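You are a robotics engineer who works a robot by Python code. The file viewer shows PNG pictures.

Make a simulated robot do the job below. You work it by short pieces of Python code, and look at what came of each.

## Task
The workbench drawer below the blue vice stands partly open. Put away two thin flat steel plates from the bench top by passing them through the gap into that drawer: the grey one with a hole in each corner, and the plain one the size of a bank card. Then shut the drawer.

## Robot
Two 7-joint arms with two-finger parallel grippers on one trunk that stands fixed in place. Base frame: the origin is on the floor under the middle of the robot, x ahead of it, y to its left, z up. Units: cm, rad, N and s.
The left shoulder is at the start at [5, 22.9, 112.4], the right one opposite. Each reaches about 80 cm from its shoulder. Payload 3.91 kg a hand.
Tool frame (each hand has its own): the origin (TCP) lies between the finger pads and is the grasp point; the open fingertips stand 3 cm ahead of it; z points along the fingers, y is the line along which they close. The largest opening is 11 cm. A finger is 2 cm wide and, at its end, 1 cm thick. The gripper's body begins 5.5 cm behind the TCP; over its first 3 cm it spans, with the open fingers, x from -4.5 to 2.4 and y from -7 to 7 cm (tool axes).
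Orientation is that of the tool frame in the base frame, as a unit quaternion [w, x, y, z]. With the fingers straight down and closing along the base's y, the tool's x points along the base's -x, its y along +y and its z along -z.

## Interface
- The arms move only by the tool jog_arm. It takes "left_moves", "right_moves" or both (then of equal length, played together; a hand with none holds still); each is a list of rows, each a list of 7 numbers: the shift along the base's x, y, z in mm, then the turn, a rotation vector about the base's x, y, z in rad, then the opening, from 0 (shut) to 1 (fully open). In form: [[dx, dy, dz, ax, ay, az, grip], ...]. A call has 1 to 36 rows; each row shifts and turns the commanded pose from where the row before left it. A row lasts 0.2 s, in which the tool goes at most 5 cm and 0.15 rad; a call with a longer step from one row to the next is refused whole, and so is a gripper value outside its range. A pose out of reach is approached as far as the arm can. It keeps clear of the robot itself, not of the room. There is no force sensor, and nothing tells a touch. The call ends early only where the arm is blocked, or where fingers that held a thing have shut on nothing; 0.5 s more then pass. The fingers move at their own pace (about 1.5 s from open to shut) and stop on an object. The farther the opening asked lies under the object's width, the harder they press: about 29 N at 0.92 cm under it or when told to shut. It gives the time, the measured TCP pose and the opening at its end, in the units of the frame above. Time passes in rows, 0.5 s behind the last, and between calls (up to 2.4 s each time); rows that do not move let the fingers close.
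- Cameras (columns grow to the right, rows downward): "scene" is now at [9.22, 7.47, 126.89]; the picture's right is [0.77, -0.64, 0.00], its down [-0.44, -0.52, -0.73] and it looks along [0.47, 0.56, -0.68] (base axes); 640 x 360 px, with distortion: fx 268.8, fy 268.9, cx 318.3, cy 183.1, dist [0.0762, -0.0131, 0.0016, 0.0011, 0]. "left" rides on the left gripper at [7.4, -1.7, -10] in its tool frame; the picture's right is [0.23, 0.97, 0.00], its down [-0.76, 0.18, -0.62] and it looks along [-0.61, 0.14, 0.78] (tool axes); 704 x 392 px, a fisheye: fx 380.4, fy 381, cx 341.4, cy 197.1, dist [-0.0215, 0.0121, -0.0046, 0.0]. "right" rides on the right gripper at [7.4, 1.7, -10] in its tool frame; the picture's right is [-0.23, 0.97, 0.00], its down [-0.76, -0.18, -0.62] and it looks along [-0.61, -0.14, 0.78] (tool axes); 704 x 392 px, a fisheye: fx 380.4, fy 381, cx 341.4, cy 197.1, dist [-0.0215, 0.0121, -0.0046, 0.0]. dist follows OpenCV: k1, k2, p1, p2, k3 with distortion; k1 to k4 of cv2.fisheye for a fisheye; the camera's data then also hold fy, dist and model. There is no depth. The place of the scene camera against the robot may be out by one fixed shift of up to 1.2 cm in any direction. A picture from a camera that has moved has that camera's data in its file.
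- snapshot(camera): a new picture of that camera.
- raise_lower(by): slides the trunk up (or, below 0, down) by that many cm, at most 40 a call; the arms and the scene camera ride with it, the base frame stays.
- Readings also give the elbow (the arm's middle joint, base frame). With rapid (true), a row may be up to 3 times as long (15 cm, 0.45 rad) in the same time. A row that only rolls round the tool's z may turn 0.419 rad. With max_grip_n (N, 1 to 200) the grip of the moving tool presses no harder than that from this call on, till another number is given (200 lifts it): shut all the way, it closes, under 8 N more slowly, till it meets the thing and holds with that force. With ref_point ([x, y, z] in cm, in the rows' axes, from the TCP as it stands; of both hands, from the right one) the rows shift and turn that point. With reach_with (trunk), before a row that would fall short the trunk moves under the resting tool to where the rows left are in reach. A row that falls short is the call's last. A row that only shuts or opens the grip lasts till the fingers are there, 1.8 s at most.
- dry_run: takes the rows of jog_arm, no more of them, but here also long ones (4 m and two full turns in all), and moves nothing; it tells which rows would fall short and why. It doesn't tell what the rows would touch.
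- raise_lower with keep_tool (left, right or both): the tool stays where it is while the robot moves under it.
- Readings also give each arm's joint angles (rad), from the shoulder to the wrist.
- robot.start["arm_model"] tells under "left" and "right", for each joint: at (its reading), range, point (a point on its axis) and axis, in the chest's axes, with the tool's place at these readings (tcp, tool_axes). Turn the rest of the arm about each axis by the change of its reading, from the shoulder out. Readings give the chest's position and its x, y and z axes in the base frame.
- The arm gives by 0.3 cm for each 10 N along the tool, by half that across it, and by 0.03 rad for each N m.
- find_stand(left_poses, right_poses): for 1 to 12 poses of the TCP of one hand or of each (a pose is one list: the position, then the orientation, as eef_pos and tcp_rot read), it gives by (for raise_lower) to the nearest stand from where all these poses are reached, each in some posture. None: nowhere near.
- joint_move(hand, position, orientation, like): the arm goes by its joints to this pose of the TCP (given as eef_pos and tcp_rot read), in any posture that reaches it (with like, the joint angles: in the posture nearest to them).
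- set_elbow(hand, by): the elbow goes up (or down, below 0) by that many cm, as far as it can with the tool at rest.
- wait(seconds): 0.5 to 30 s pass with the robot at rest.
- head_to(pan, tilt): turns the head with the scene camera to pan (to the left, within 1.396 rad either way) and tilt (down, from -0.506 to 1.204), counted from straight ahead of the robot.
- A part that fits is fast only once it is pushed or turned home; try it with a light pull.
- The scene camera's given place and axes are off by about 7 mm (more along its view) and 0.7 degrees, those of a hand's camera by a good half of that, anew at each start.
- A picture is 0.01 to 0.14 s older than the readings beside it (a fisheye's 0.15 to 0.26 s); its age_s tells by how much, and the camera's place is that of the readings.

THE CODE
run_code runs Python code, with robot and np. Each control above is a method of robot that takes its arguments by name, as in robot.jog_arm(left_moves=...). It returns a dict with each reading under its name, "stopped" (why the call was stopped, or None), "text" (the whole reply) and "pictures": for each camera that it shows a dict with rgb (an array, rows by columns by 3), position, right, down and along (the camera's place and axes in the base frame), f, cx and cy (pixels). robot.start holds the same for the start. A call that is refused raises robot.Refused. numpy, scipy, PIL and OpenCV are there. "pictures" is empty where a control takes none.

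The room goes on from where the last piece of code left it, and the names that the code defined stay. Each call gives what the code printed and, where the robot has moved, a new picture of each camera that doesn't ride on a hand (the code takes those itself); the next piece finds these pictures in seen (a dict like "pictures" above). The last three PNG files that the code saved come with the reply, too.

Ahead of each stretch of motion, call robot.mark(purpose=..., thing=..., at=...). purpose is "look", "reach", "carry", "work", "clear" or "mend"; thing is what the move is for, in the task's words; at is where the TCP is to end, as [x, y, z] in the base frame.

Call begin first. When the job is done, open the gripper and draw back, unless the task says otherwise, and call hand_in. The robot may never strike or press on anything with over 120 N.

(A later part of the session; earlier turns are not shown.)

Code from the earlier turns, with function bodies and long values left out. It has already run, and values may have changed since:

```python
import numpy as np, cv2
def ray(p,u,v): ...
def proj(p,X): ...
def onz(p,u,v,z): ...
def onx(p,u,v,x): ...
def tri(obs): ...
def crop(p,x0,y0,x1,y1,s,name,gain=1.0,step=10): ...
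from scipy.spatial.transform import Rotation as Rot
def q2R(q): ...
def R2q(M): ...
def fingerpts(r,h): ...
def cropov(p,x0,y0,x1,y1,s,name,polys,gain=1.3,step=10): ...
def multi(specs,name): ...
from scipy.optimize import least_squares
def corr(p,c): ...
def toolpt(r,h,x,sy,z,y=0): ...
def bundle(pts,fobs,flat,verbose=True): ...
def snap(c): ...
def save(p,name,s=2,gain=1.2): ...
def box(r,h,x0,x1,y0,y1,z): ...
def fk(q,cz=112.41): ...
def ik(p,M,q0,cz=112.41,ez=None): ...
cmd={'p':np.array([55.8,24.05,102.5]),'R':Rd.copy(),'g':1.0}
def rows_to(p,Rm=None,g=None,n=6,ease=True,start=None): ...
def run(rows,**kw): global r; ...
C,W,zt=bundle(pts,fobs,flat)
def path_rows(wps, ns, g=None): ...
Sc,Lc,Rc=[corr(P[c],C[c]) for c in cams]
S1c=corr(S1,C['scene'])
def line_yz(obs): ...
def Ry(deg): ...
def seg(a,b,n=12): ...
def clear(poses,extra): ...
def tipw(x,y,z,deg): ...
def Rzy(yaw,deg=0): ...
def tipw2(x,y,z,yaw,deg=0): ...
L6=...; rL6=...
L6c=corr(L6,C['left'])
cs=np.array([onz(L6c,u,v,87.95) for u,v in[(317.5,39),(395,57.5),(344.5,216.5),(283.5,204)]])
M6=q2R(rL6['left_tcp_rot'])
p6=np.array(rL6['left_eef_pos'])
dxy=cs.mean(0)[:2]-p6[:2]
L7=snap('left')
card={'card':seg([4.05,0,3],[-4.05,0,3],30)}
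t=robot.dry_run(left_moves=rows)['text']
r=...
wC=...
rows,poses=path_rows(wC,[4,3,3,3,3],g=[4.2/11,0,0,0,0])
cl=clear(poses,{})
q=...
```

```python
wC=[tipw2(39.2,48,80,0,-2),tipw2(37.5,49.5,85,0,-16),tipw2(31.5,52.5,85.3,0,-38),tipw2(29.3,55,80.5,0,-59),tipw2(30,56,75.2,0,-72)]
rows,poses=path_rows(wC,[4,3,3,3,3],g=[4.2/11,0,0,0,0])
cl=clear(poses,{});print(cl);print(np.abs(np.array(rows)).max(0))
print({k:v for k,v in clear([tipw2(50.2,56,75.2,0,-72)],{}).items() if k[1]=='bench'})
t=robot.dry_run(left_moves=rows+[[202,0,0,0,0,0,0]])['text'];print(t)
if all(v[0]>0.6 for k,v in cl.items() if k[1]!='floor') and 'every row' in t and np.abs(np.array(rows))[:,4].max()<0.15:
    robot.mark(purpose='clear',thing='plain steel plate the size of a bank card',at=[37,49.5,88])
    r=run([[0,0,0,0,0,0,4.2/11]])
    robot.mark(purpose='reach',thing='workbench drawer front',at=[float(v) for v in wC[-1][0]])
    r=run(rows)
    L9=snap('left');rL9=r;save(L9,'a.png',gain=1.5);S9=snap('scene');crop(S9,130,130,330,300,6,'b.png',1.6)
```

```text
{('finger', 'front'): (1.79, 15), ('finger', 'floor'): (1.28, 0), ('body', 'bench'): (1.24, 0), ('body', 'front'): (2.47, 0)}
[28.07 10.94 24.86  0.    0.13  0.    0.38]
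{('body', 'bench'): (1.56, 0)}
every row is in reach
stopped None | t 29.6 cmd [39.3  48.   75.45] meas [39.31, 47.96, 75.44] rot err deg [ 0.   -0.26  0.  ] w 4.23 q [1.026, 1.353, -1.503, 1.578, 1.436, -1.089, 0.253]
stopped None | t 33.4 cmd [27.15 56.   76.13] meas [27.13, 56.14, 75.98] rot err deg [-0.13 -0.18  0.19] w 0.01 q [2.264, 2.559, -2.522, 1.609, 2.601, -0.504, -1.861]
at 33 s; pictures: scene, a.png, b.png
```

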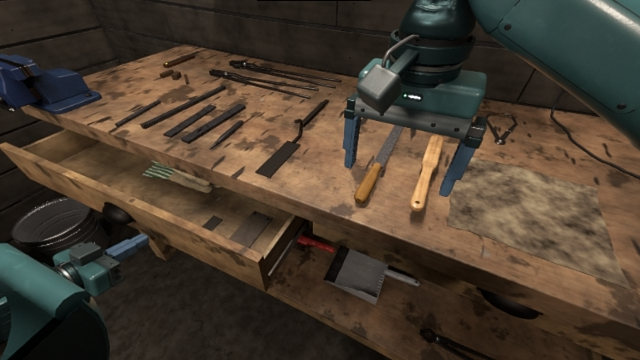

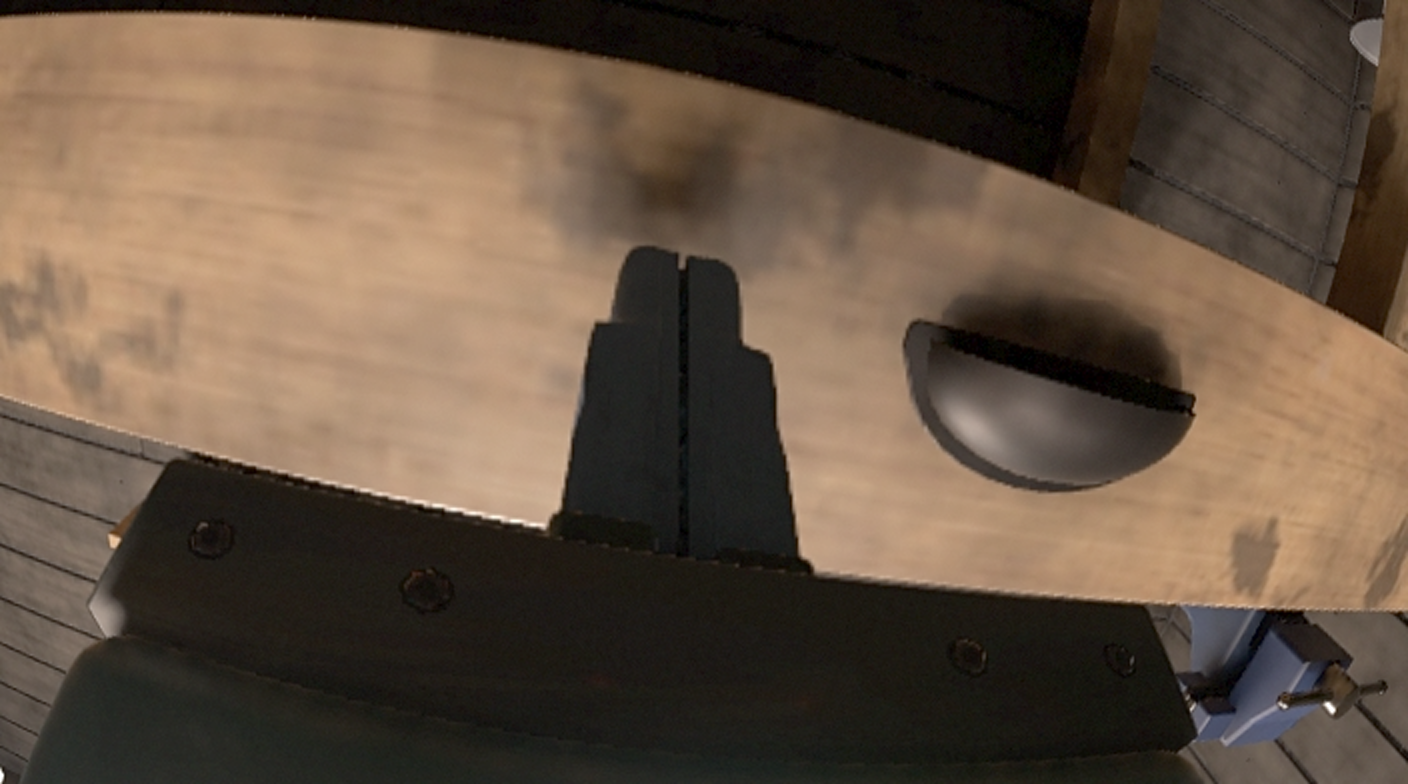

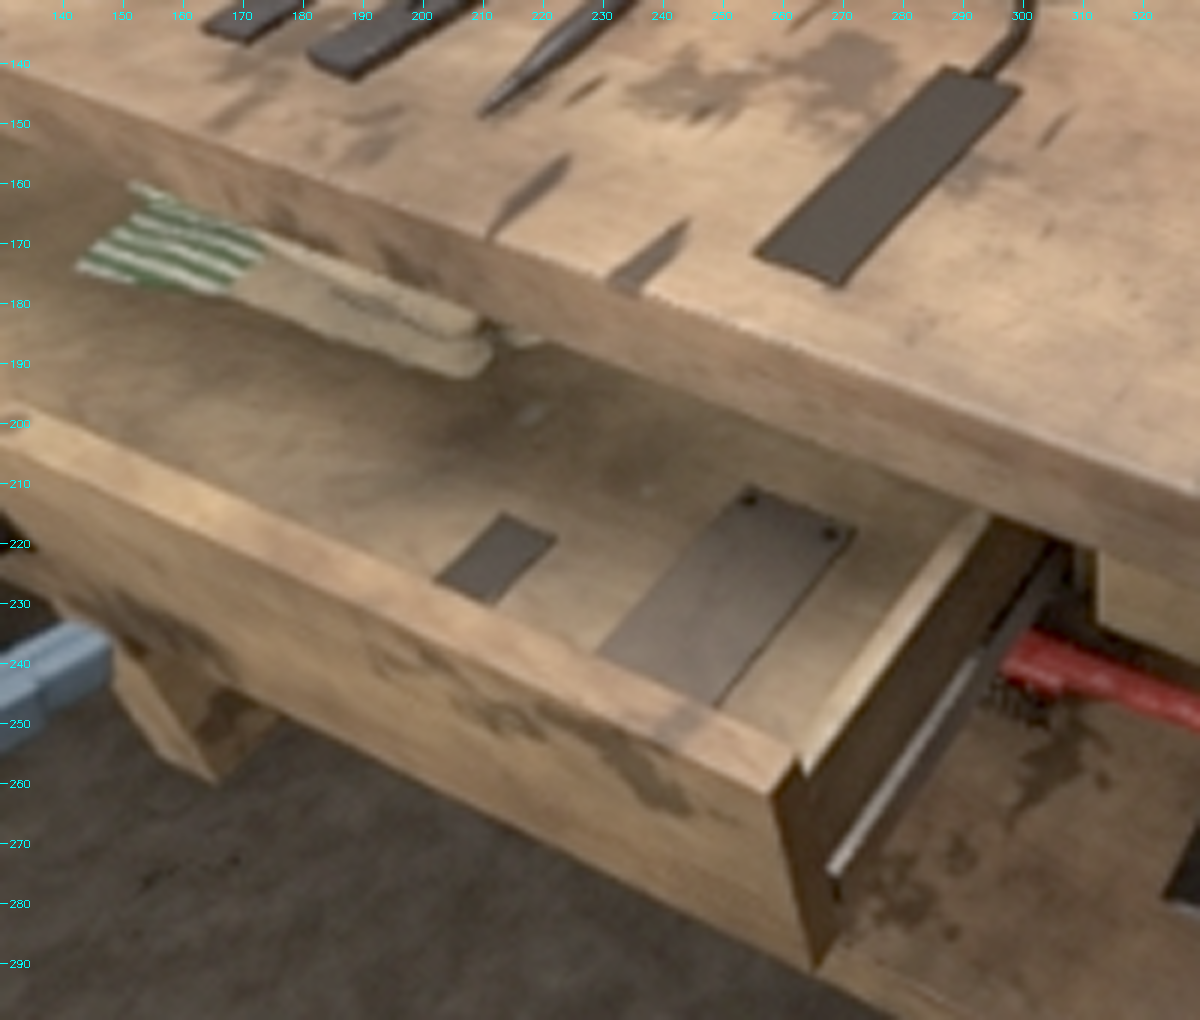

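```python
print(r['left_elbow'])
steps=[6,9,8,8,12,16,18,18,18,18,17,15,12,9,6,4,2]
print(sum(steps))
rows=[[s,0,0,0,0,0,0] for s in steps]
t=robot.dry_run(left_moves=rows+[[8,0,0,0,0,0,0]])['text'];print(t)
if 'every row' in t:
    robot.mark(purpose='work',thing='workbench drawer, pushed shut',at=[47.1,56,76.1])
    r=run(rows)
    L10=snap('left');rL10=r;save(L10,'a.png',gain=1.6);S10=snap('scene');crop(S10,200,170,400,300,6,'b.png',1.8)
```

```text
[-13.27, 40.93, 95.22]
196
left hand would fall short: row 8, 9, 10, 11, 12, 13, 14, 16, 18 (row 8: joint 2, 3 at its end (1 is at the shoulder); short by 1.9 cm and 0.0 rad; another posture of the arm reaches the last pose; with reach_with the robot looks for a place from which the rows are in reach)
at 33 s; pictures: scene
```

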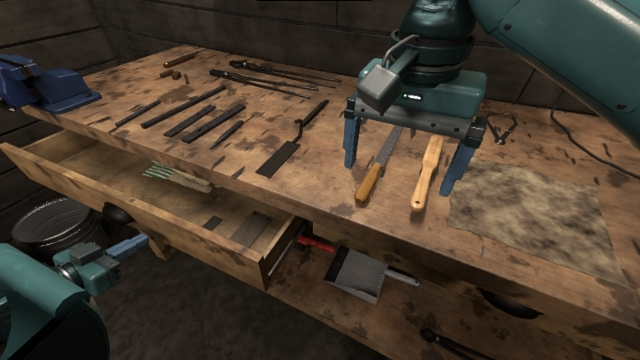

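```python
qn=np.array(r['left_joint angles']);cz=r['chest position'][2];print(cz)
def ik1(p,M,q0,cz,j,val):
    def f(q):
        a,b,c=fk(q,cz)
        return list(a-p)+list(20*Rot.from_matrix(b@M.T).as_rotvec())+list(.01*(q-q0))+[5*(q[j]-val)]
    s=least_squares(f,q0);return s.x,np.linalg.norm(s.fun[:6])
def ike(p,M,q0,cz,ez):
    def f(q):
        a,b,c=fk(q,cz)
        return list(a-p)+list(20*Rot.from_matrix(b@M.T).as_rotvec())+list(.01*(q-q0))+[.3*(c[3][2]-ez)]
    s=least_squares(f,q0);return s.x,np.linalg.norm(s.fun[:6])
q=qn.copy()
for ez in np.arange(95,116,2.):
    q,e=ike(cmd['p'],cmd['R'],q,cz,ez);print(ez,q,round(e,2),fk(q,cz)[2][3])
for dz in(0,-8,8):
    print('trunk',dz);q=qn.copy()
    for dx in(0,5,8,11,14,17,20):
        q,e=ik(cmd['p']+[dx,0,0],cmd['R'],q,cz+dz);print('  ',dx,q,round(e,2),fk(q,cz+dz)[2][3])
```

```text
112.45
95.0 [ 2.27  2.56 -2.52  1.61  2.58 -0.51 -1.85] 0.0 [-13.4   40.85  95.  ]
97.0 [ 2.2   2.49 -2.57  1.61  2.84 -0.47 -2.04] 0.0 [-13.31  42.68  97.  ]
99.0 [ 2.14  2.41 -2.63  1.61  3.12 -0.45 -2.25] 0.0 [-12.87  44.47  99.  ]
101.0 [ 2.07  2.32 -2.68  1.61  3.41 -0.46 -2.47] 0.0 [-12.05  46.21 101.  ]
103.0 [ 2.01  2.23 -2.72  1.61  3.69 -0.5  -2.68] 0.0 [-10.84  47.9  103.  ]
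105.0 [ 1.94  2.13 -2.77  1.61  3.93 -0.57 -2.84] 0.0 [ -9.16  49.53 105.  ]
107.0 [ 1.85  2.02 -2.82  1.61  4.15 -0.67 -2.97] 0.0 [ -6.86  51.09 107.  ]
109.0 [ 1.74  1.89 -2.85  1.61  4.36 -0.8  -3.07] 0.0 [ -3.66  52.54 109.  ]
111.0 [ 1.45  1.7  -2.76  1.61  4.59 -0.99 -3.13] 0.0 [  1.53  53.74 111.  ]
113.0 [-1.16  1.7  -0.41  1.62  4.83 -1.25 -3.13] 0.11 [  8.8   53.73 112.11]
115.0 [-1.1   1.71 -0.46  1.63  4.83 -1.24 -3.13] 0.32 [  8.86  53.73 112.39]
trunk 0
   0 [ 2.26  2.56 -2.52  1.61  2.6  -0.5  -1.87] 0.0 [-13.4   41.02  95.19]
   5 [ 2.44  2.55 -2.56  1.58  2.33 -0.47 -1.63] 0.0 [-9.98 41.21 92.31]
   8 [ 2.56  2.56 -2.56  1.54  2.1  -0.51 -1.45] 0.41 [-7.47 40.98 90.48]
   11 [ 2.68  2.56 -2.56  1.49  1.92 -0.57 -1.32] 1.14 [-4.7  40.98 89.12]
   14 [ 2.81  2.56 -2.56  1.42  1.79 -0.65 -1.25] 1.99 [-1.63 40.98 88.07]
   17 [ 2.95  2.56 -2.56  1.33  1.7  -0.74 -1.23] 2.93 [ 1.78 40.98 87.39]
   20 [ 2.96  2.56 -2.56  1.37  1.63 -0.73 -1.15] 4.54 [ 2.02 40.98 87.36]
trunk -8
   0 [ 2.02  2.49 -2.34  1.84  2.64 -0.4  -1.7 ] 0.0 [-15.73  42.92  92.84]
   5 [ 2.11  2.35 -2.43  1.8   2.64 -0.29 -1.66] 0.0 [-12.2   45.83  92.47]
   8 [ 2.17  2.27 -2.49  1.77  2.65 -0.24 -1.64] 0.0 [-9.81 47.37 92.32]
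   11 [ 2.34  2.27 -2.56  1.72  2.26 -0.25 -1.28] 0.0 [-7.59 47.32 89.94]
   14 [ 2.63  2.42 -2.56  1.67  1.69 -0.46 -0.91] 0.0 [-4.5  44.17 83.89]
   17 [ 2.85  2.51 -2.56  1.61  1.49 -0.6  -0.85] 0.0 [-0.52 42.05 80.61]
   20 [ 2.96  2.56 -2.56  1.57  1.4  -0.66 -0.85] 1.12 [ 2.02 40.98 79.36]
trunk 8
   0 [ 2.49  2.56 -2.56  1.27  2.39 -0.77 -1.81] 3.57 [-8.98 40.98 99.4 ]
   5 [ 2.67  2.56 -2.56  1.2   2.19 -0.8  -1.7 ] 4.0 [-4.95 40.98 97.23]
   8 [ 2.8   2.56 -2.56  1.11  2.09 -0.85 -1.67] 4.36 [-1.82 40.98 96.12]
   11 [ 2.96  2.56 -2.56  0.98  2.01 -0.92 -1.69] 4.69 [ 2.02 40.98 95.36]
   14 [ 2.96  2.56 -2.56  1.06  1.91 -0.87 -1.56] 5.43 [ 2.02 40.98 95.36]
   17 [ 2.96  2.56 -2.56  1.13  1.82 -0.83 -1.45] 6.89 [ 2.02 40.98 95.36]
   20 [ 2.96  2.56 -2.56  1.19  1.76 -0.8  -1.37] 8.81 [ 2.02 40.98 95.36]
at 33 s; pictures: none, as the robot has not moved
```

```python
for dz in(-11,-14):
    print('trunk',dz);q=qn.copy()
    for dx in(0,5,8,11,14,17,20,21):
        q,e=ik(cmd['p']+[dx,0,0],cmd['R'],q,cz+dz);print('  ',dx,q,round(e,2),fk(q,cz+dz)[2][3])
for yaw in(15,25,35):
    rw,ps=path_rows([tipw2(32,56,74.5,yaw*.4,-72),tipw2(40,56,74.5,yaw,-72),tipw2(50,56,74.5,yaw,-72)],[3,5,8])
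    print(yaw,robot.dry_run(left_moves=rw)['text'])
```

```text
trunk -11
   0 [ 1.93  2.47 -2.26  1.91  2.65 -0.37 -1.63] 0.0 [-16.32  43.46  92.07]
   5 [ 2.    2.32 -2.33  1.87  2.66 -0.26 -1.6 ] 0.0 [-12.7   46.58  91.9 ]
   8 [ 2.05  2.23 -2.38  1.84  2.67 -0.2  -1.58] 0.0 [-10.24  48.21  91.85]
   11 [ 2.13  2.15 -2.45  1.79  2.69 -0.15 -1.56] 0.0 [-7.61 49.61 91.82]
   14 [ 2.23  2.06 -2.55  1.74  2.71 -0.11 -1.54] 0.0 [-4.85 50.74 91.79]
   17 [ 2.19  1.93 -2.56  1.71  2.85 -0.06 -1.58] 1.27 [-1.98 52.35 94.45]
   20 [ 1.93  1.63 -2.56  1.6   1.51  0.31  0.01] 0.0 [ 4.79 53.91 99.58]
   21 [ 1.91  1.59 -2.56  1.58  1.55  0.33  0.01] 0.0 [  6.16  53.92 100.08]
trunk -14
   0 [ 1.84  2.45 -2.16  1.97  2.66 -0.36 -1.57] 0.0 [-16.8   43.86  91.32]
   5 [ 1.88  2.3  -2.21  1.93  2.68 -0.24 -1.53] 0.0 [-13.08  47.15  91.36]
   8 [ 1.92  2.2  -2.25  1.89  2.69 -0.18 -1.51] 0.0 [-10.56  48.85  91.41]
   11 [ 1.97  2.11 -2.31  1.85  2.71 -0.13 -1.49] 0.0 [-7.88 50.3  91.48]
   14 [ 2.05  2.02 -2.38  1.8   2.73 -0.09 -1.48] 0.0 [-5.07 51.46 91.53]
   17 [ 2.17  1.93 -2.5   1.73  2.75 -0.06 -1.47] 0.0 [-2.18 52.33 91.57]
   20 [ 2.21  1.82 -2.56  1.68  2.85 -0.02 -1.48] 0.78 [ 0.83 53.25 93.29]
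   21 [ 2.19  1.77 -2.56  1.67  2.85 -0.01 -1.45] 1.18 [ 1.92 53.52 94.19]
15 left hand would fall short: row 6, 7, 8, 9, 10, 11, 12, 13, 14, 16 (row 6: joint 2, 3 at its end (1 is at the shoulder); short by 0.9 cm and 0.017 rad; another posture of the arm reaches the last pose; with reach_with the robot looks for a place from which the rows are in reach)
25 left hand would fall short: row 6, 7, 8, 9, 10, 11, 12, 13, 14, 16 (row 6: joint 2, 3 at its end (1 is at the shoulder); short by 0.9 cm and 0.035 rad; another posture of the arm reaches the last pose; with reach_with the robot looks for a place from which the rows are in reach)
35 left hand would fall short: row 6, 7, 8, 9, 10, 11, 12, 13, 14, 16 (row 6: joint 2, 3 at its end (1 is at the shoulder); short by 0.9 cm and 0.052 rad; another posture of the arm reaches the last pose; with reach_with the robot looks for a place from which the rows are in reach)
at 33 s; pictures: scene
```

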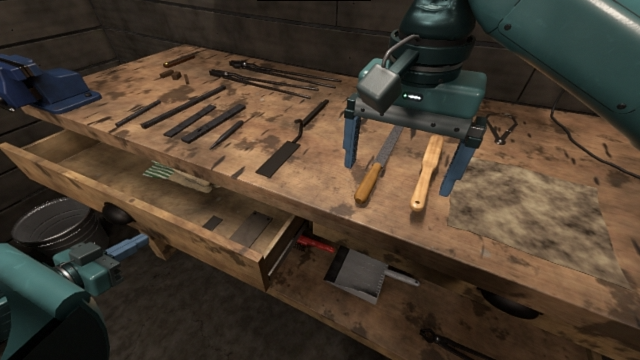

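```python
for y in(48,44,40,36):
    rw,ps=path_rows([tipw2(31,y,75.2,0,-72),tipw2(50.3,y,75.2,0,-72)],[6,14])
    print(y,robot.dry_run(left_moves=rw)['text'])
for dz in(-14,-17,-20):
    print('trunk',dz);q=np.array([2.96,2.56,-2.45,1.6,1.3,-.66,-.7])
    for j2 in(2.55,2.4,2.2,2.0,1.85,1.7):
        q,e=ik1(cmd['p']+[20.3,0,0],cmd['R'],q,cz+dz,1,j2);print('  ',q,round(e,2),fk(q,cz+dz)[2][3])
```

```text
48 left hand would fall short: row 3, 4, 5, 6, 9, 11, 12, 13, 14, 15, 16, 17, 18, 20 (row 3: joint 2, 3 at its end (1 is at the shoulder); short by 1.7 cm and 0.0 rad; another posture of the arm reaches the last pose; with reach_with the robot looks for a place from which the rows are in reach)
44 left hand would fall short: row 2, 3, 4, 5, 6, 9, 11, 12, 13, 14, 15, 16, 17, 18, 20 (row 2: joint 2, 3 at its end (1 is at the shoulder); short by 0.8 cm and 0.0 rad; another posture of the arm reaches the last pose; with reach_with the robot looks for a place from which the rows are in reach)
40 left hand would fall short: row 2, 3, 4, 5, 6, 9, 11, 12, 13, 14, 15, 16, 17, 18, 20 (row 2: joint 2, 3 at its end (1 is at the shoulder); short by 1.8 cm and 0.0 rad; another posture of the arm reaches the last pose; with reach_with the robot looks for a place from which the rows are in reach)
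36 left hand would fall short: row 2, 3, 4, 5, 6, 9, 11, 12, 13, 14, 15, 16, 17, 18, 20 (row 2: joint 2, 3 at its end (1 is at the shoulder); short by 2.9 cm and 0.0 rad; another posture of the arm reaches the last pose; with reach_with the robot looks for a place from which the rows are in reach)
trunk -14
   [ 3.06  2.55 -2.49  1.65  1.22 -0.83 -0.66] 0.0 [ 4.67 41.21 73.35]
   [ 2.93  2.4  -2.59  1.65  1.33 -0.65 -0.58] 0.0 [ 2.11 44.63 76.44]
   [ 2.77  2.2  -2.68  1.65  1.47 -0.41 -0.5 ] 0.0 [ 0.27 48.5  81.49]
   [ 2.58  2.   -2.73  1.65  1.68 -0.19 -0.51] 0.0 [ 0.12 51.43 87.16]
   [ 2.39  1.85 -2.7   1.65  2.77 -0.04 -1.45] 0.0 [ 1.05 52.94 91.57]
   [ 1.9   1.7  -2.39  1.65  4.58 -0.17 -3.11] 0.0 [ 2.99 53.82 96.22]
trunk -17
   [ 3.11  2.55 -2.45  1.7   1.16 -0.92 -0.6 ] 0.0 [ 5.88 41.26 70.4 ]
   [ 2.97  2.4  -2.54  1.7   1.26 -0.74 -0.51] 0.0 [ 2.87 44.69 73.41]
   [ 2.78  2.2  -2.61  1.7   1.39 -0.5  -0.41] 0.0 [ 0.45 48.57 78.56]
   [ 2.55  2.   -2.62  1.7   1.53 -0.27 -0.34] 0.0 [-0.24 51.51 84.54]
   [ 2.27  1.85 -2.52  1.7   1.76 -0.09 -0.41] 0.0 [ 0.4  53.03 89.42]
   [ 1.08  1.7  -1.58  1.7   1.55  0.19  0.02] 0.0 [ 3.1  53.89 96.44]
trunk -20
   [ 3.18  2.55 -2.42  1.74  1.11 -1.02 -0.55] 0.0 [ 7.49 41.3  67.54]
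   [ 3.03  2.4  -2.49  1.74  1.21 -0.84 -0.45] 0.0 [ 4.03 44.74 70.38]
   [ 2.81  2.2  -2.55  1.74  1.34 -0.6  -0.34] 0.0 [ 0.96 48.63 75.52]
   [ 2.54  2.   -2.52  1.74  1.46 -0.35 -0.25] 0.0 [-0.36 51.58 81.77]
   [ 2.18  1.85 -2.35  1.74  1.58 -0.15 -0.21] 0.0 [-0.09 53.1  87.21]
   [ 1.17  1.75 -1.57  1.74  1.49  0.09  0.08] 0.04 [ 1.86 53.78 93.8 ]
at 33 s; pictures: scene
```

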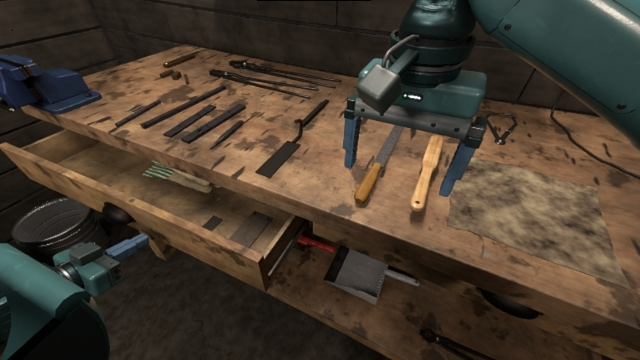

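```python
for y,yaw in((59,-15),(59,-25),(59,-35),(67.3,0),(67.3,-15),(76,0)):
    rw,ps=path_rows([tipw2(31.5,y,75.2,yaw,-72),tipw2(50.3 if y!=67.3 else 47.8,y,75.2,yaw,-72)],[6,14])
    print(y,yaw,robot.dry_run(left_moves=rw)['text'])
    q=qn.copy()
    for p,M in ps[1::3]:
        q,e=ik(p,M,q,cz)
    print('   ',q,round(e,2),fk(q,cz)[2][[3,5]].ravel())
```

```text
59 -15 left hand would fall short: row 15, 16, 17, 18, 19 (row 15: joint 2, 3 at its end (1 is at the shoulder); short by 1.0 cm and 0.0 rad; another posture of the arm reaches the last pose; with reach_with the robot looks for a place from which the rows are in reach)
    [ 2.96  2.56 -2.56  1.34  1.66 -0.67 -1.46] 4.21 [ 2.02 40.98 87.36 25.78 59.13 84.31]
59 -25 left hand would fall short: row 15, 16, 17, 18, 19 (row 15: joint 2, 3 at its end (1 is at the shoulder); short by 1.0 cm and 0.0 rad; another posture of the arm reaches the last pose; with reach_with the robot looks for a place from which the rows are in reach)
    [ 2.96  2.56 -2.56  1.34  1.66 -0.67 -1.63] 4.21 [ 2.02 40.98 87.36 25.78 59.13 84.31]
59 -35 left hand would fall short: row 15, 16, 17, 18, 19 (row 15: joint 2, 3 at its end (1 is at the shoulder); short by 1.0 cm and 0.0 rad; another posture of the arm reaches the last pose; with reach_with the robot looks for a place from which the rows are in reach)
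    [ 2.96  2.56 -2.56  1.34  1.66 -0.67 -1.81] 4.21 [ 2.02 40.98 87.36 25.78 59.13 84.31]
67.3 0 left hand would fall short: row 15, 16, 17, 18, 19 (row 15: joint 1, 3 at its end (1 is at the shoulder); short by 1.6 cm and 0.0 rad; another posture of the arm reaches the last pose; with reach_with the robot looks for a place from which the rows are in reach)
    [ 2.96  2.44 -2.56  1.13  1.89 -0.66 -1.38] 4.33 [ 2.45 43.83 89.63 23.7  64.33 83.99]
67.3 -15 left hand would fall short: row 15, 16, 17, 18, 19 (row 15: joint 1, 3 at its end (1 is at the shoulder); short by 1.6 cm and 0.0 rad; another posture of the arm reaches the last pose; with reach_with the robot looks for a place from which the rows are in reach)
    [ 2.96  2.44 -2.56  1.13  1.89 -0.66 -1.64] 4.33 [ 2.45 43.83 89.63 23.7  64.33 83.99]
76 0 left hand would fall short: row 6, 8, 9, 10, 11, 12, 13, 14, 15, 16, 17, 18, 19 (row 6: joint 1, 3 at its end (1 is at the shoulder); short by 1.0 cm and 0.0 rad; the last pose is in reach with the trunk moved by -15.0 cm; with reach_with the robot looks for a place from which the rows are in reach)
    [ 2.96  2.33 -2.56  1.03  1.94 -0.63 -1.37] 9.98 [ 2.9  46.25 92.07 22.74 68.13 86.46]
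at 33 s; pictures: scene
```

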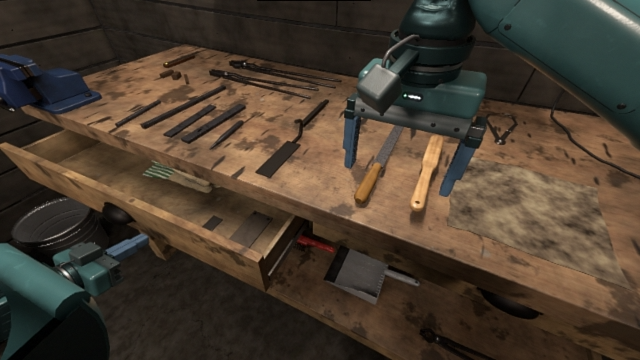

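```python
robot.mark(purpose='reach',thing='workbench drawer front',at=[float(v) for v in cmd['p']])
r=robot.raise_lower(by=-18,keep_tool='left');print(r['text'])
rows=[[s,0,0,0,0,0,0] for s in steps]
print(robot.dry_run(left_moves=rows+[[8,0,0,0,0,0,0]])['text'])
```

```text
time_s: 36.5
left_eef_pos: [27.2, 55.91, 76.15]
left_tcp_rot: [0.588, -0.003, 0.809, 0.001]
left_gripper_width: 0.01
left_joint angles: [1.712, 2.443, -2.025, 2.03, 2.698, -0.337, -1.494]
left_elbow: [-17.33, 43.84, 90.3]
right_eef_pos: [40.96, 7.12, 89.0]
right_tcp_rot: [0.0, -0.001, 1.0, 0.0]
right_gripper_width: 10.98
right_joint angles: [1.569, -0.042, -1.127, 1.429, 1.501, -2.009, 1.456]
right_elbow: [35.84, -19.79, 95.59]
trunk travel left (down, up): [-16.4, 33.9]
chest position: [-0.03, 0.04, 94.6]
chest axes: [[1.0, 0.0, 0.0], [0.0, 1.0, 0.0], [0.0, 0.0, 1.0]]
head pan, tilt: [0.452, 0.75]
every row is in reach
at 37 s; pictures: scene
```

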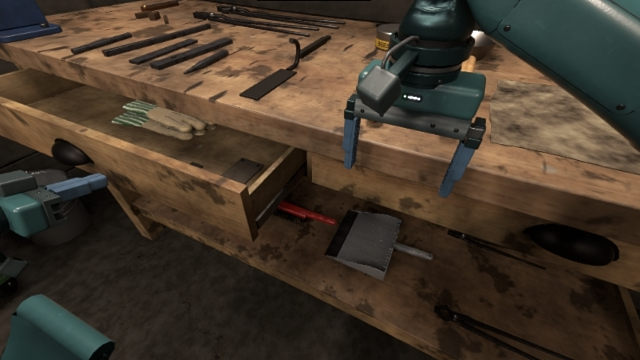

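```python
S9b=snap('scene');L9b=snap('left')
robot.mark(purpose='work',thing='workbench drawer, pushed shut',at=[47.1,56,76.1])
r=run(rows)
L10=snap('left');rL10=r;save(L10,'a.png',gain=1.6);S10=snap('scene');crop(S10,220,110,400,230,6,'b.png',1.8);R10=snap('right');save(R10,'c.png',gain=1.8)
```

```text
stopped None | t 40.3 cmd [46.75 56.   76.13] meas [46.5, 56.02, 76.19] rot err deg [-0.16 -0.02  0.03] w 0.01 q [1.93, 1.812, -2.246, 1.738, 2.506, -0.023, -1.082]
at 40 s; pictures: scene, a.png, b.png, c.png
```

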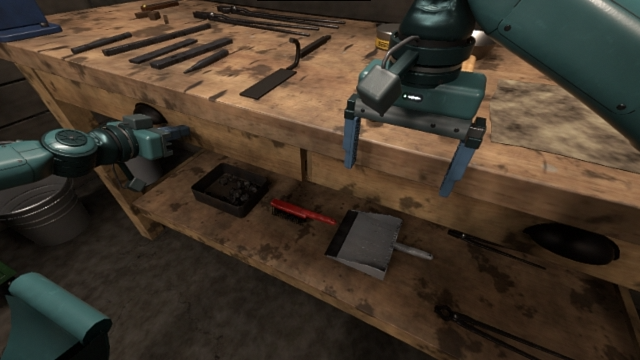

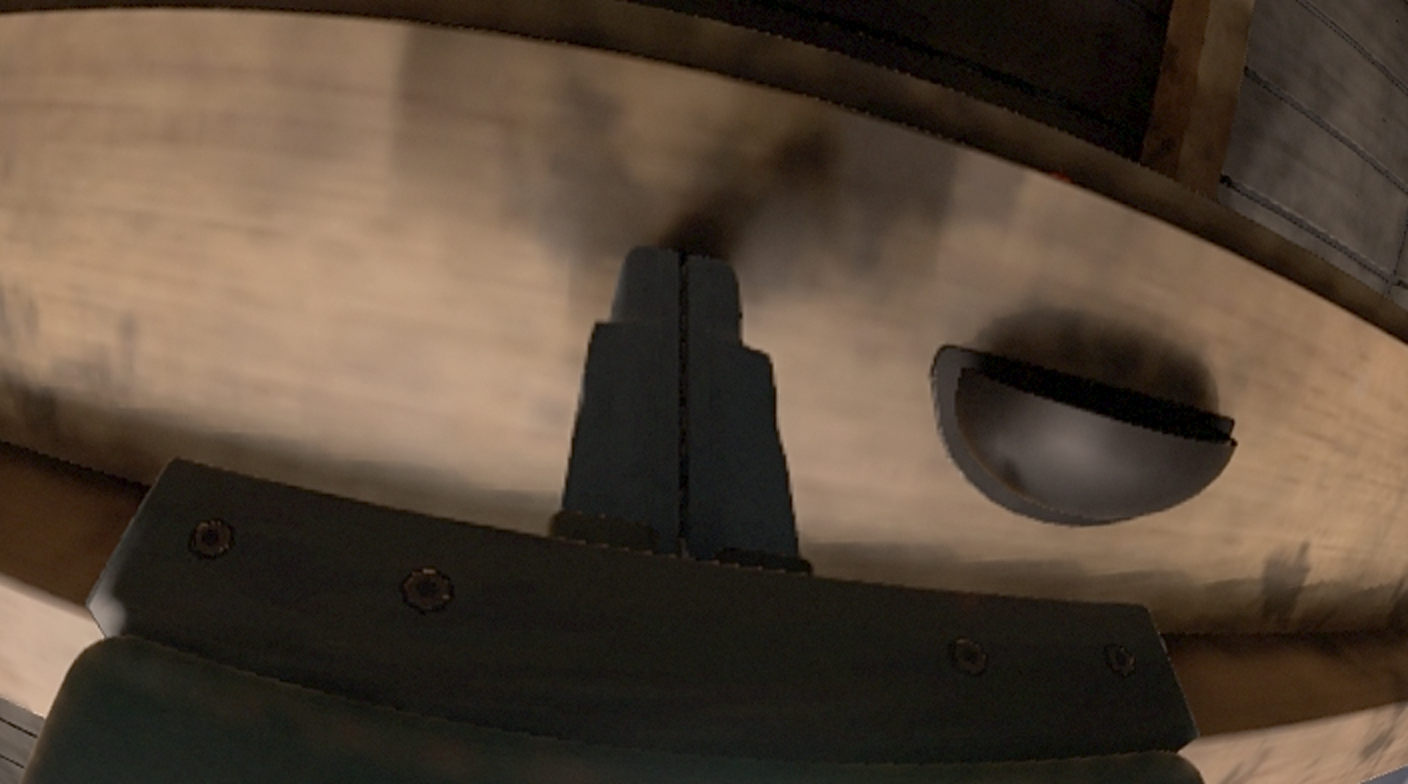

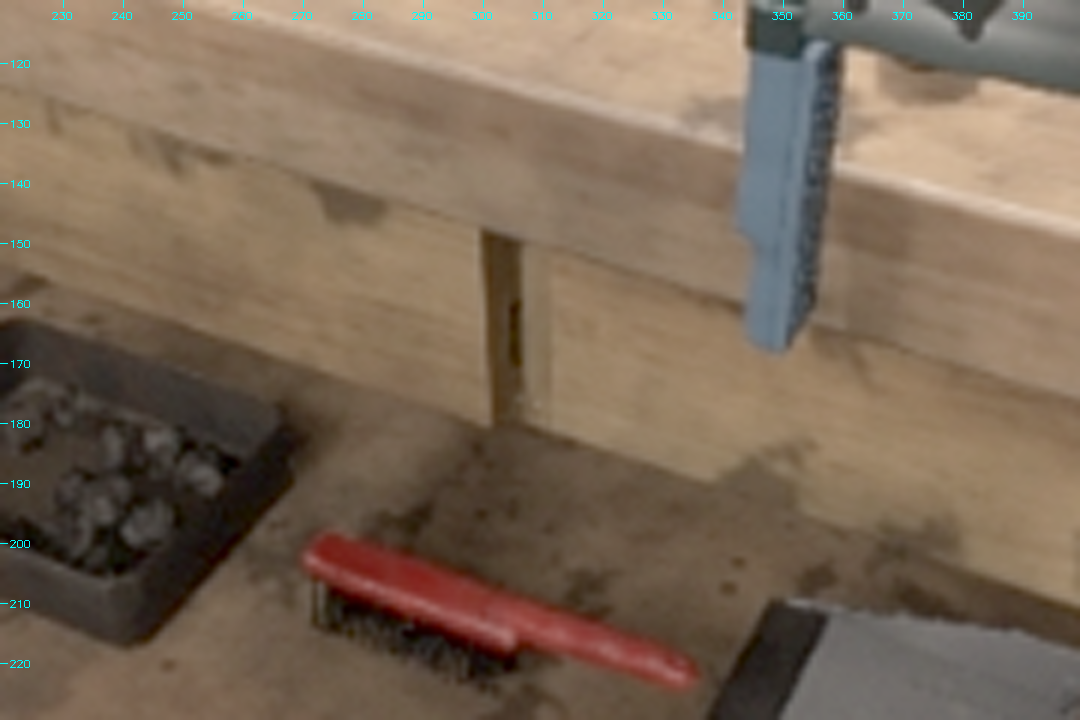

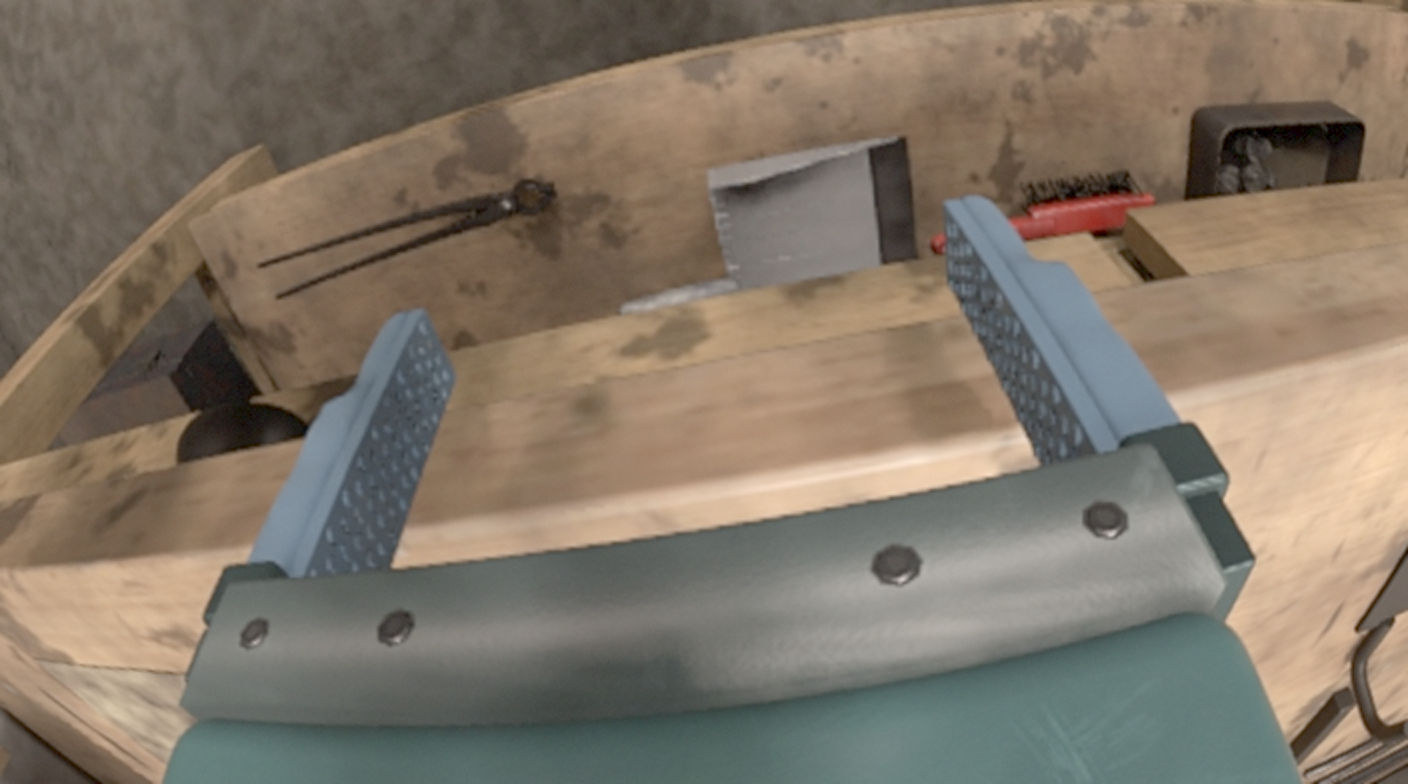

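```python
R10c=corr(R10,C['right']);S10c=corr(S10,C['scene'])
print('ours',onz(R10c,563,104,70.4),onz(R10c,620,97,70.4),onz(S10c,301.8,180.8,70.4),onz(S10c,270,171,70.4))
print('neigh',onz(R10c,546,117,70.4),onz(R10c,400,138,70.4),onz(S10c,312,182,70.4),onz(S10c,335,189.3,70.4))
crop(R10,500,80,640,160,9,'a.png',1.8)
print({k:v for k,v in clear([(cmd['p']+[1,0,0],cmd['R'])],{}).items() if k[1]=='bench'})
```

```text
ours [49.58 26.21 70.4 ] [49.6  33.38 70.4 ] [49.76 25.84 70.4 ] [49.53 33.75 70.4 ]
neigh [50.71 24.37 70.4 ] [50.37 10.14 70.4 ] [50.38 23.71 70.4 ] [50.46 18.41 70.4 ]
{('body', 'bench'): (1.21, 0)}
at 40 s; pictures: a.png
```

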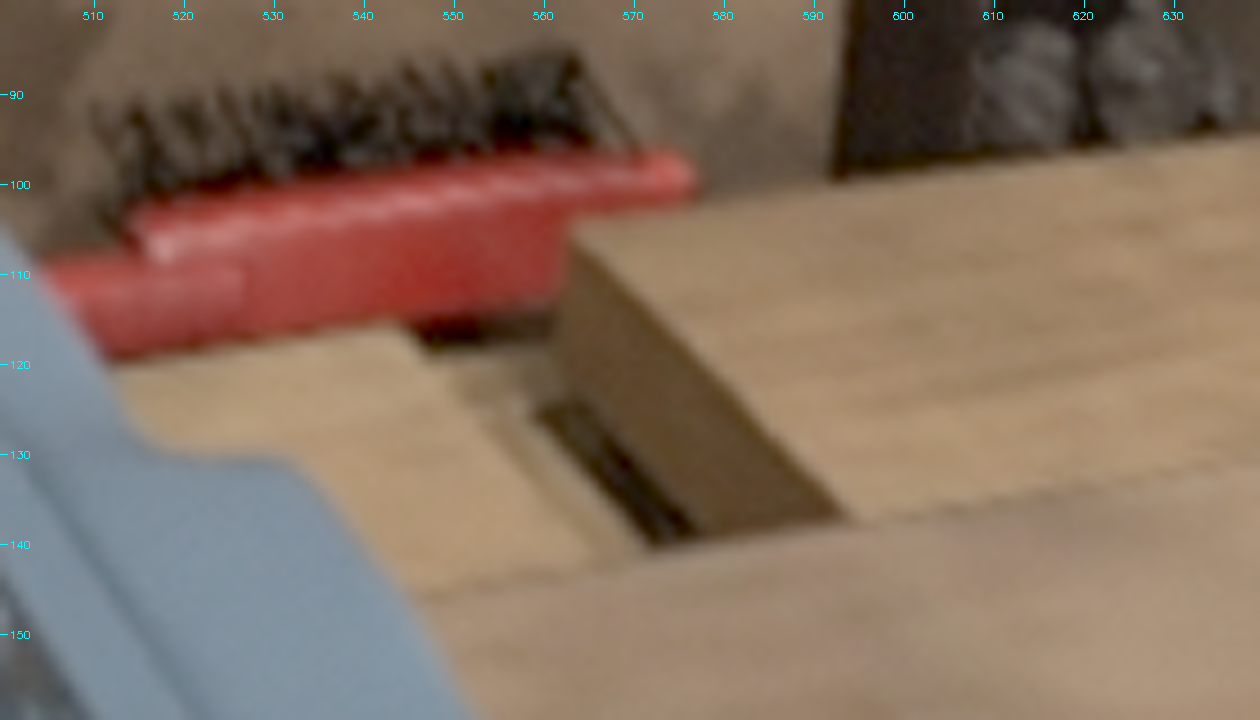

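```python
robot.mark(purpose='work',thing='workbench drawer, pushed shut',at=[47.6,56,76.1])
r=run([[4,0,0,0,0,0,0],[4,0,0,0,0,0,0],[2.5,0,0,0,0,0,0]])
R11=snap('right');crop(R11,500,80,640,160,9,'a.png',1.8);S11=snap('scene');crop(S11,220,110,400,230,6,'b.png',1.8)
```

```text
stopped None | t 41.0 cmd [47.8  56.   76.13] meas [47.27, 55.93, 76.23] rot err deg [-0.13 -0.02  0.19] w 0.01 q [1.974, 1.787, -2.29, 1.717, 2.508, -0.017, -1.075]
at 41 s; pictures: scene, a.png, b.png
```

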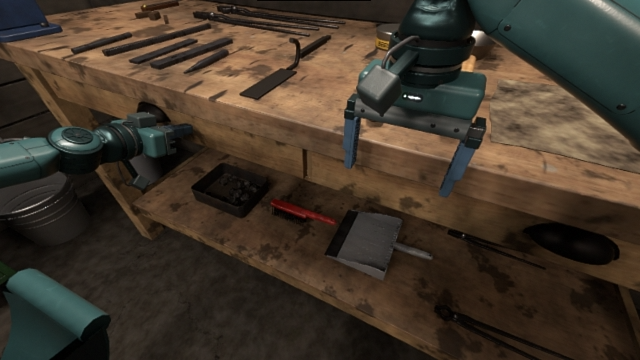

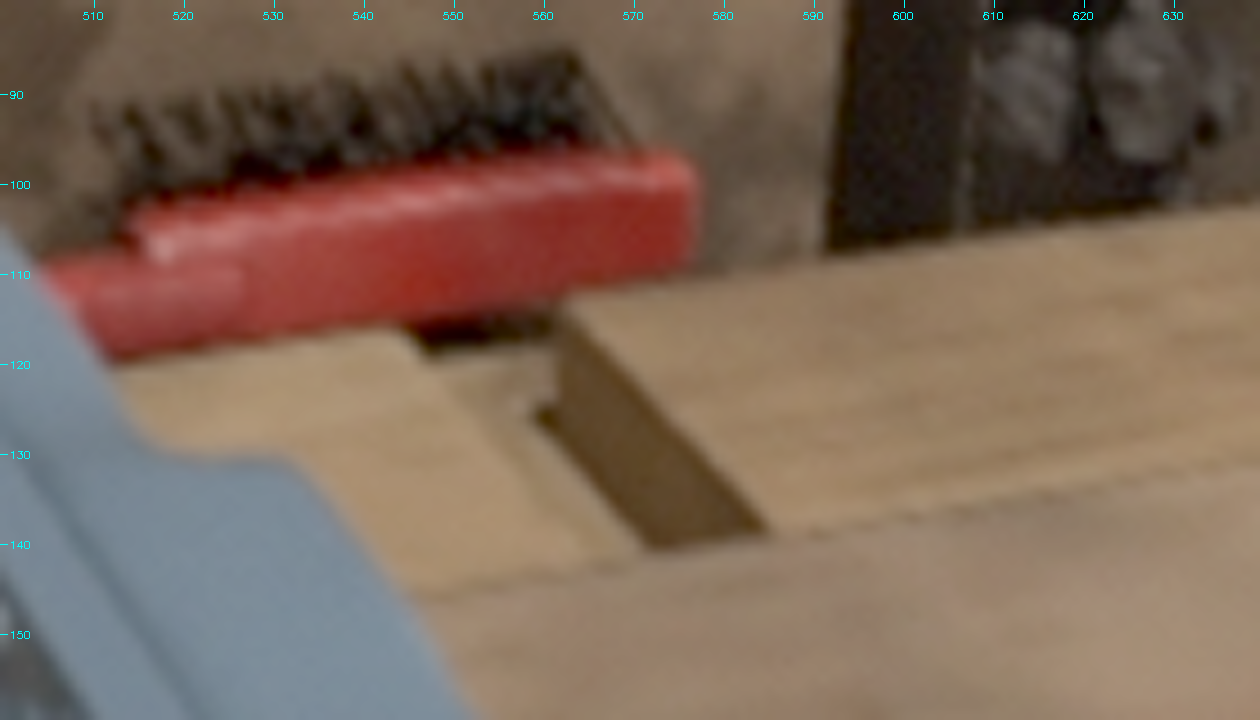

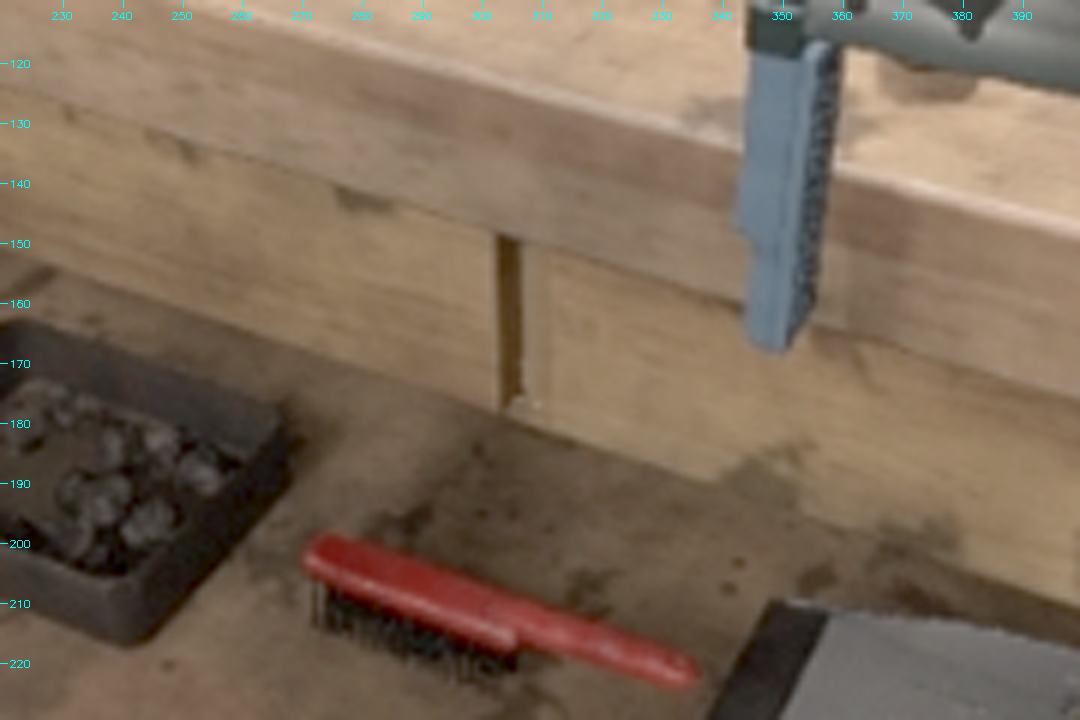

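```python
rows=rows_to(cmd['p']+[-13,0,0],n=8)
for w in rows[3:]: w[6]=1.0
t=robot.dry_run(left_moves=rows)['text'];print(t)
if 'every row' in t:
    robot.mark(purpose='clear',thing='workbench drawer',at=[34.8,56,76.1])
    r=run(rows)
R12=snap('right');crop(R12,500,80,640,160,9,'a.png',1.8);S12=snap('scene');save(S12,'b.png',gain=1.5);L12=snap('left');save(L12,'c.png',gain=1.5)
```

```text
every row is in reach
stopped None | t 43.1 cmd [34.8  56.   76.13] meas [34.91, 55.99, 76.22] rot err deg [ 0.09 -0.02  0.07] w 11.03 q [1.826, 2.218, -2.086, 1.963, 2.368, -0.199, -1.115]
at 43 s; pictures: scene, a.png, b.png, c.png
```

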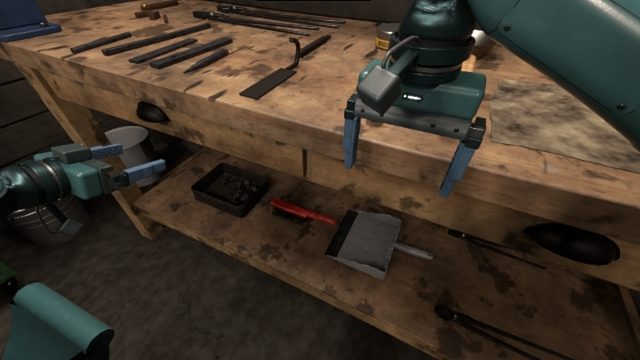

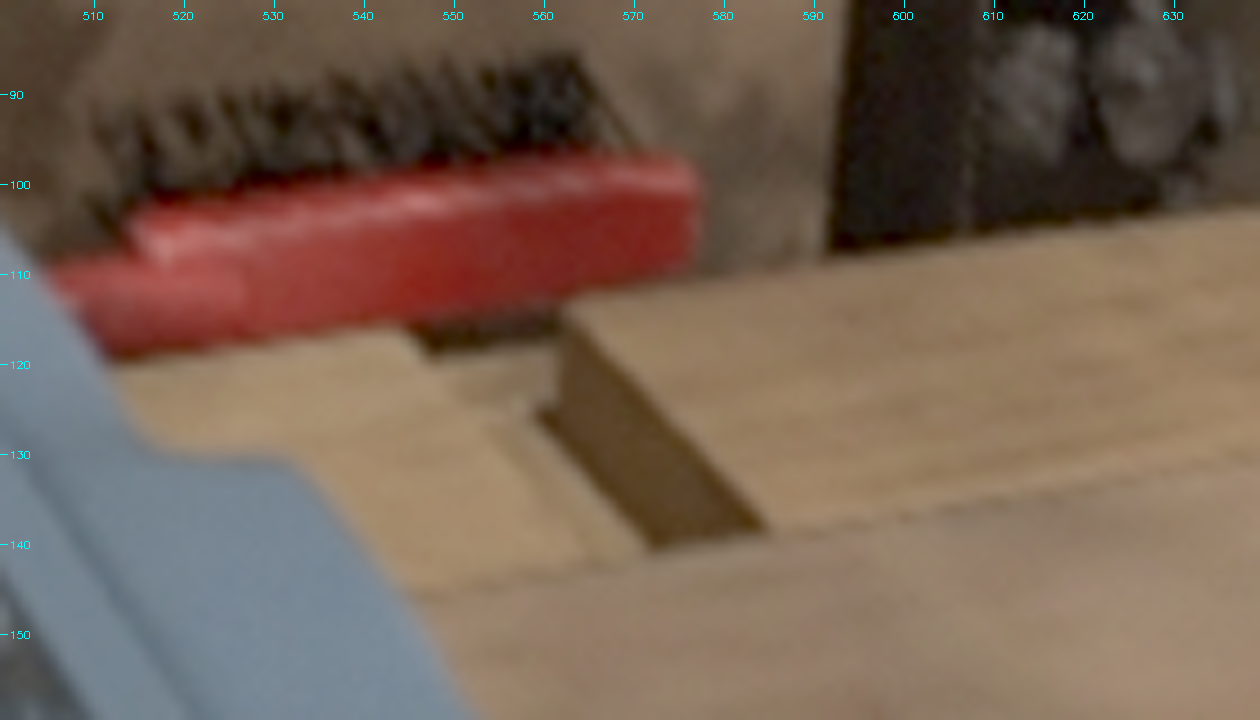

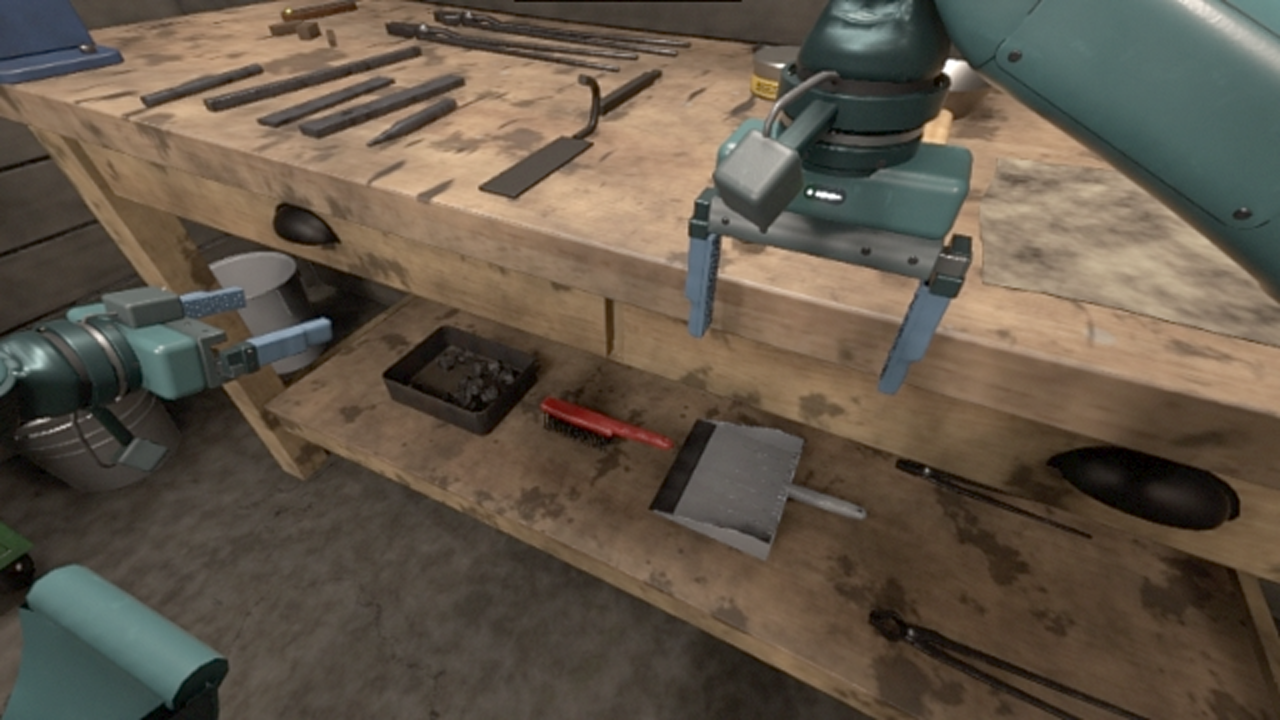

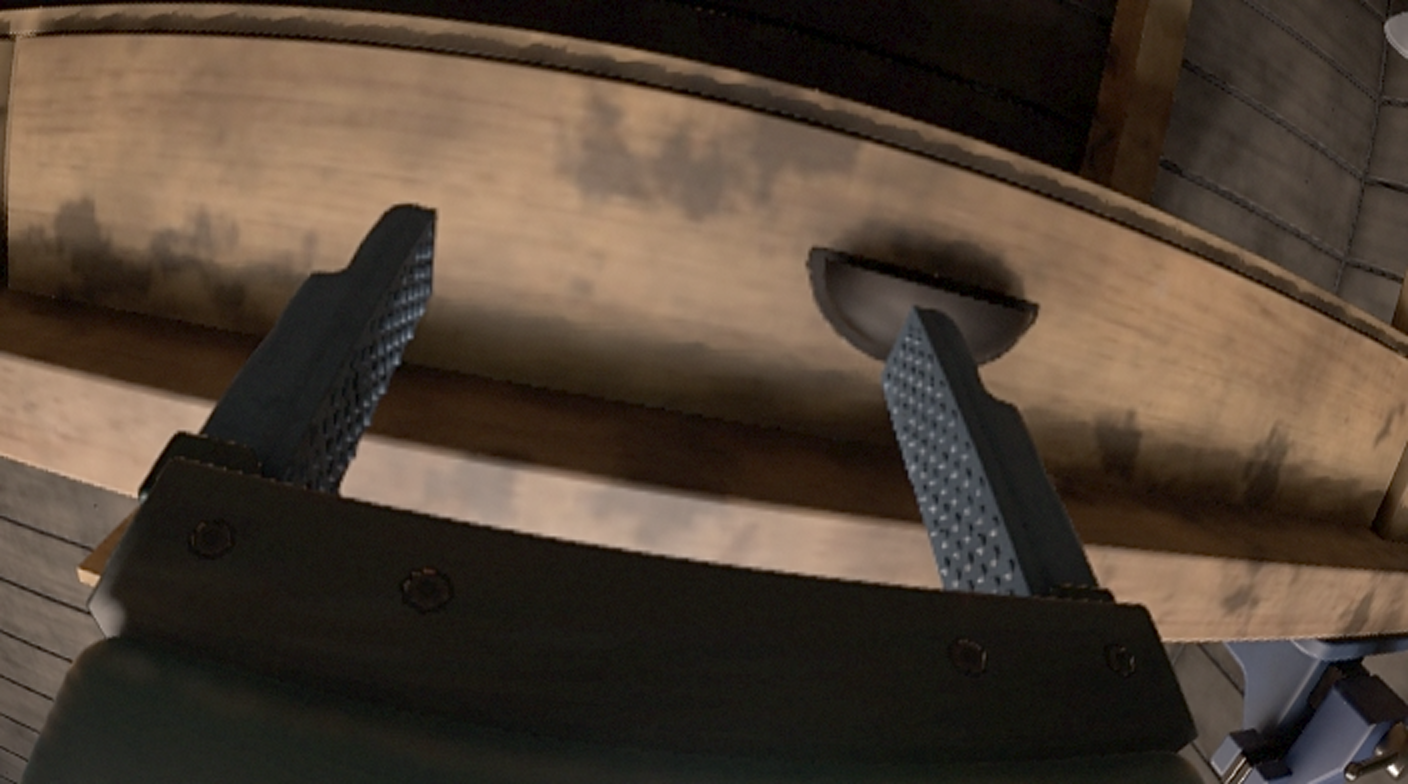

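Request:
hand_in()

```text
Handed in.
```

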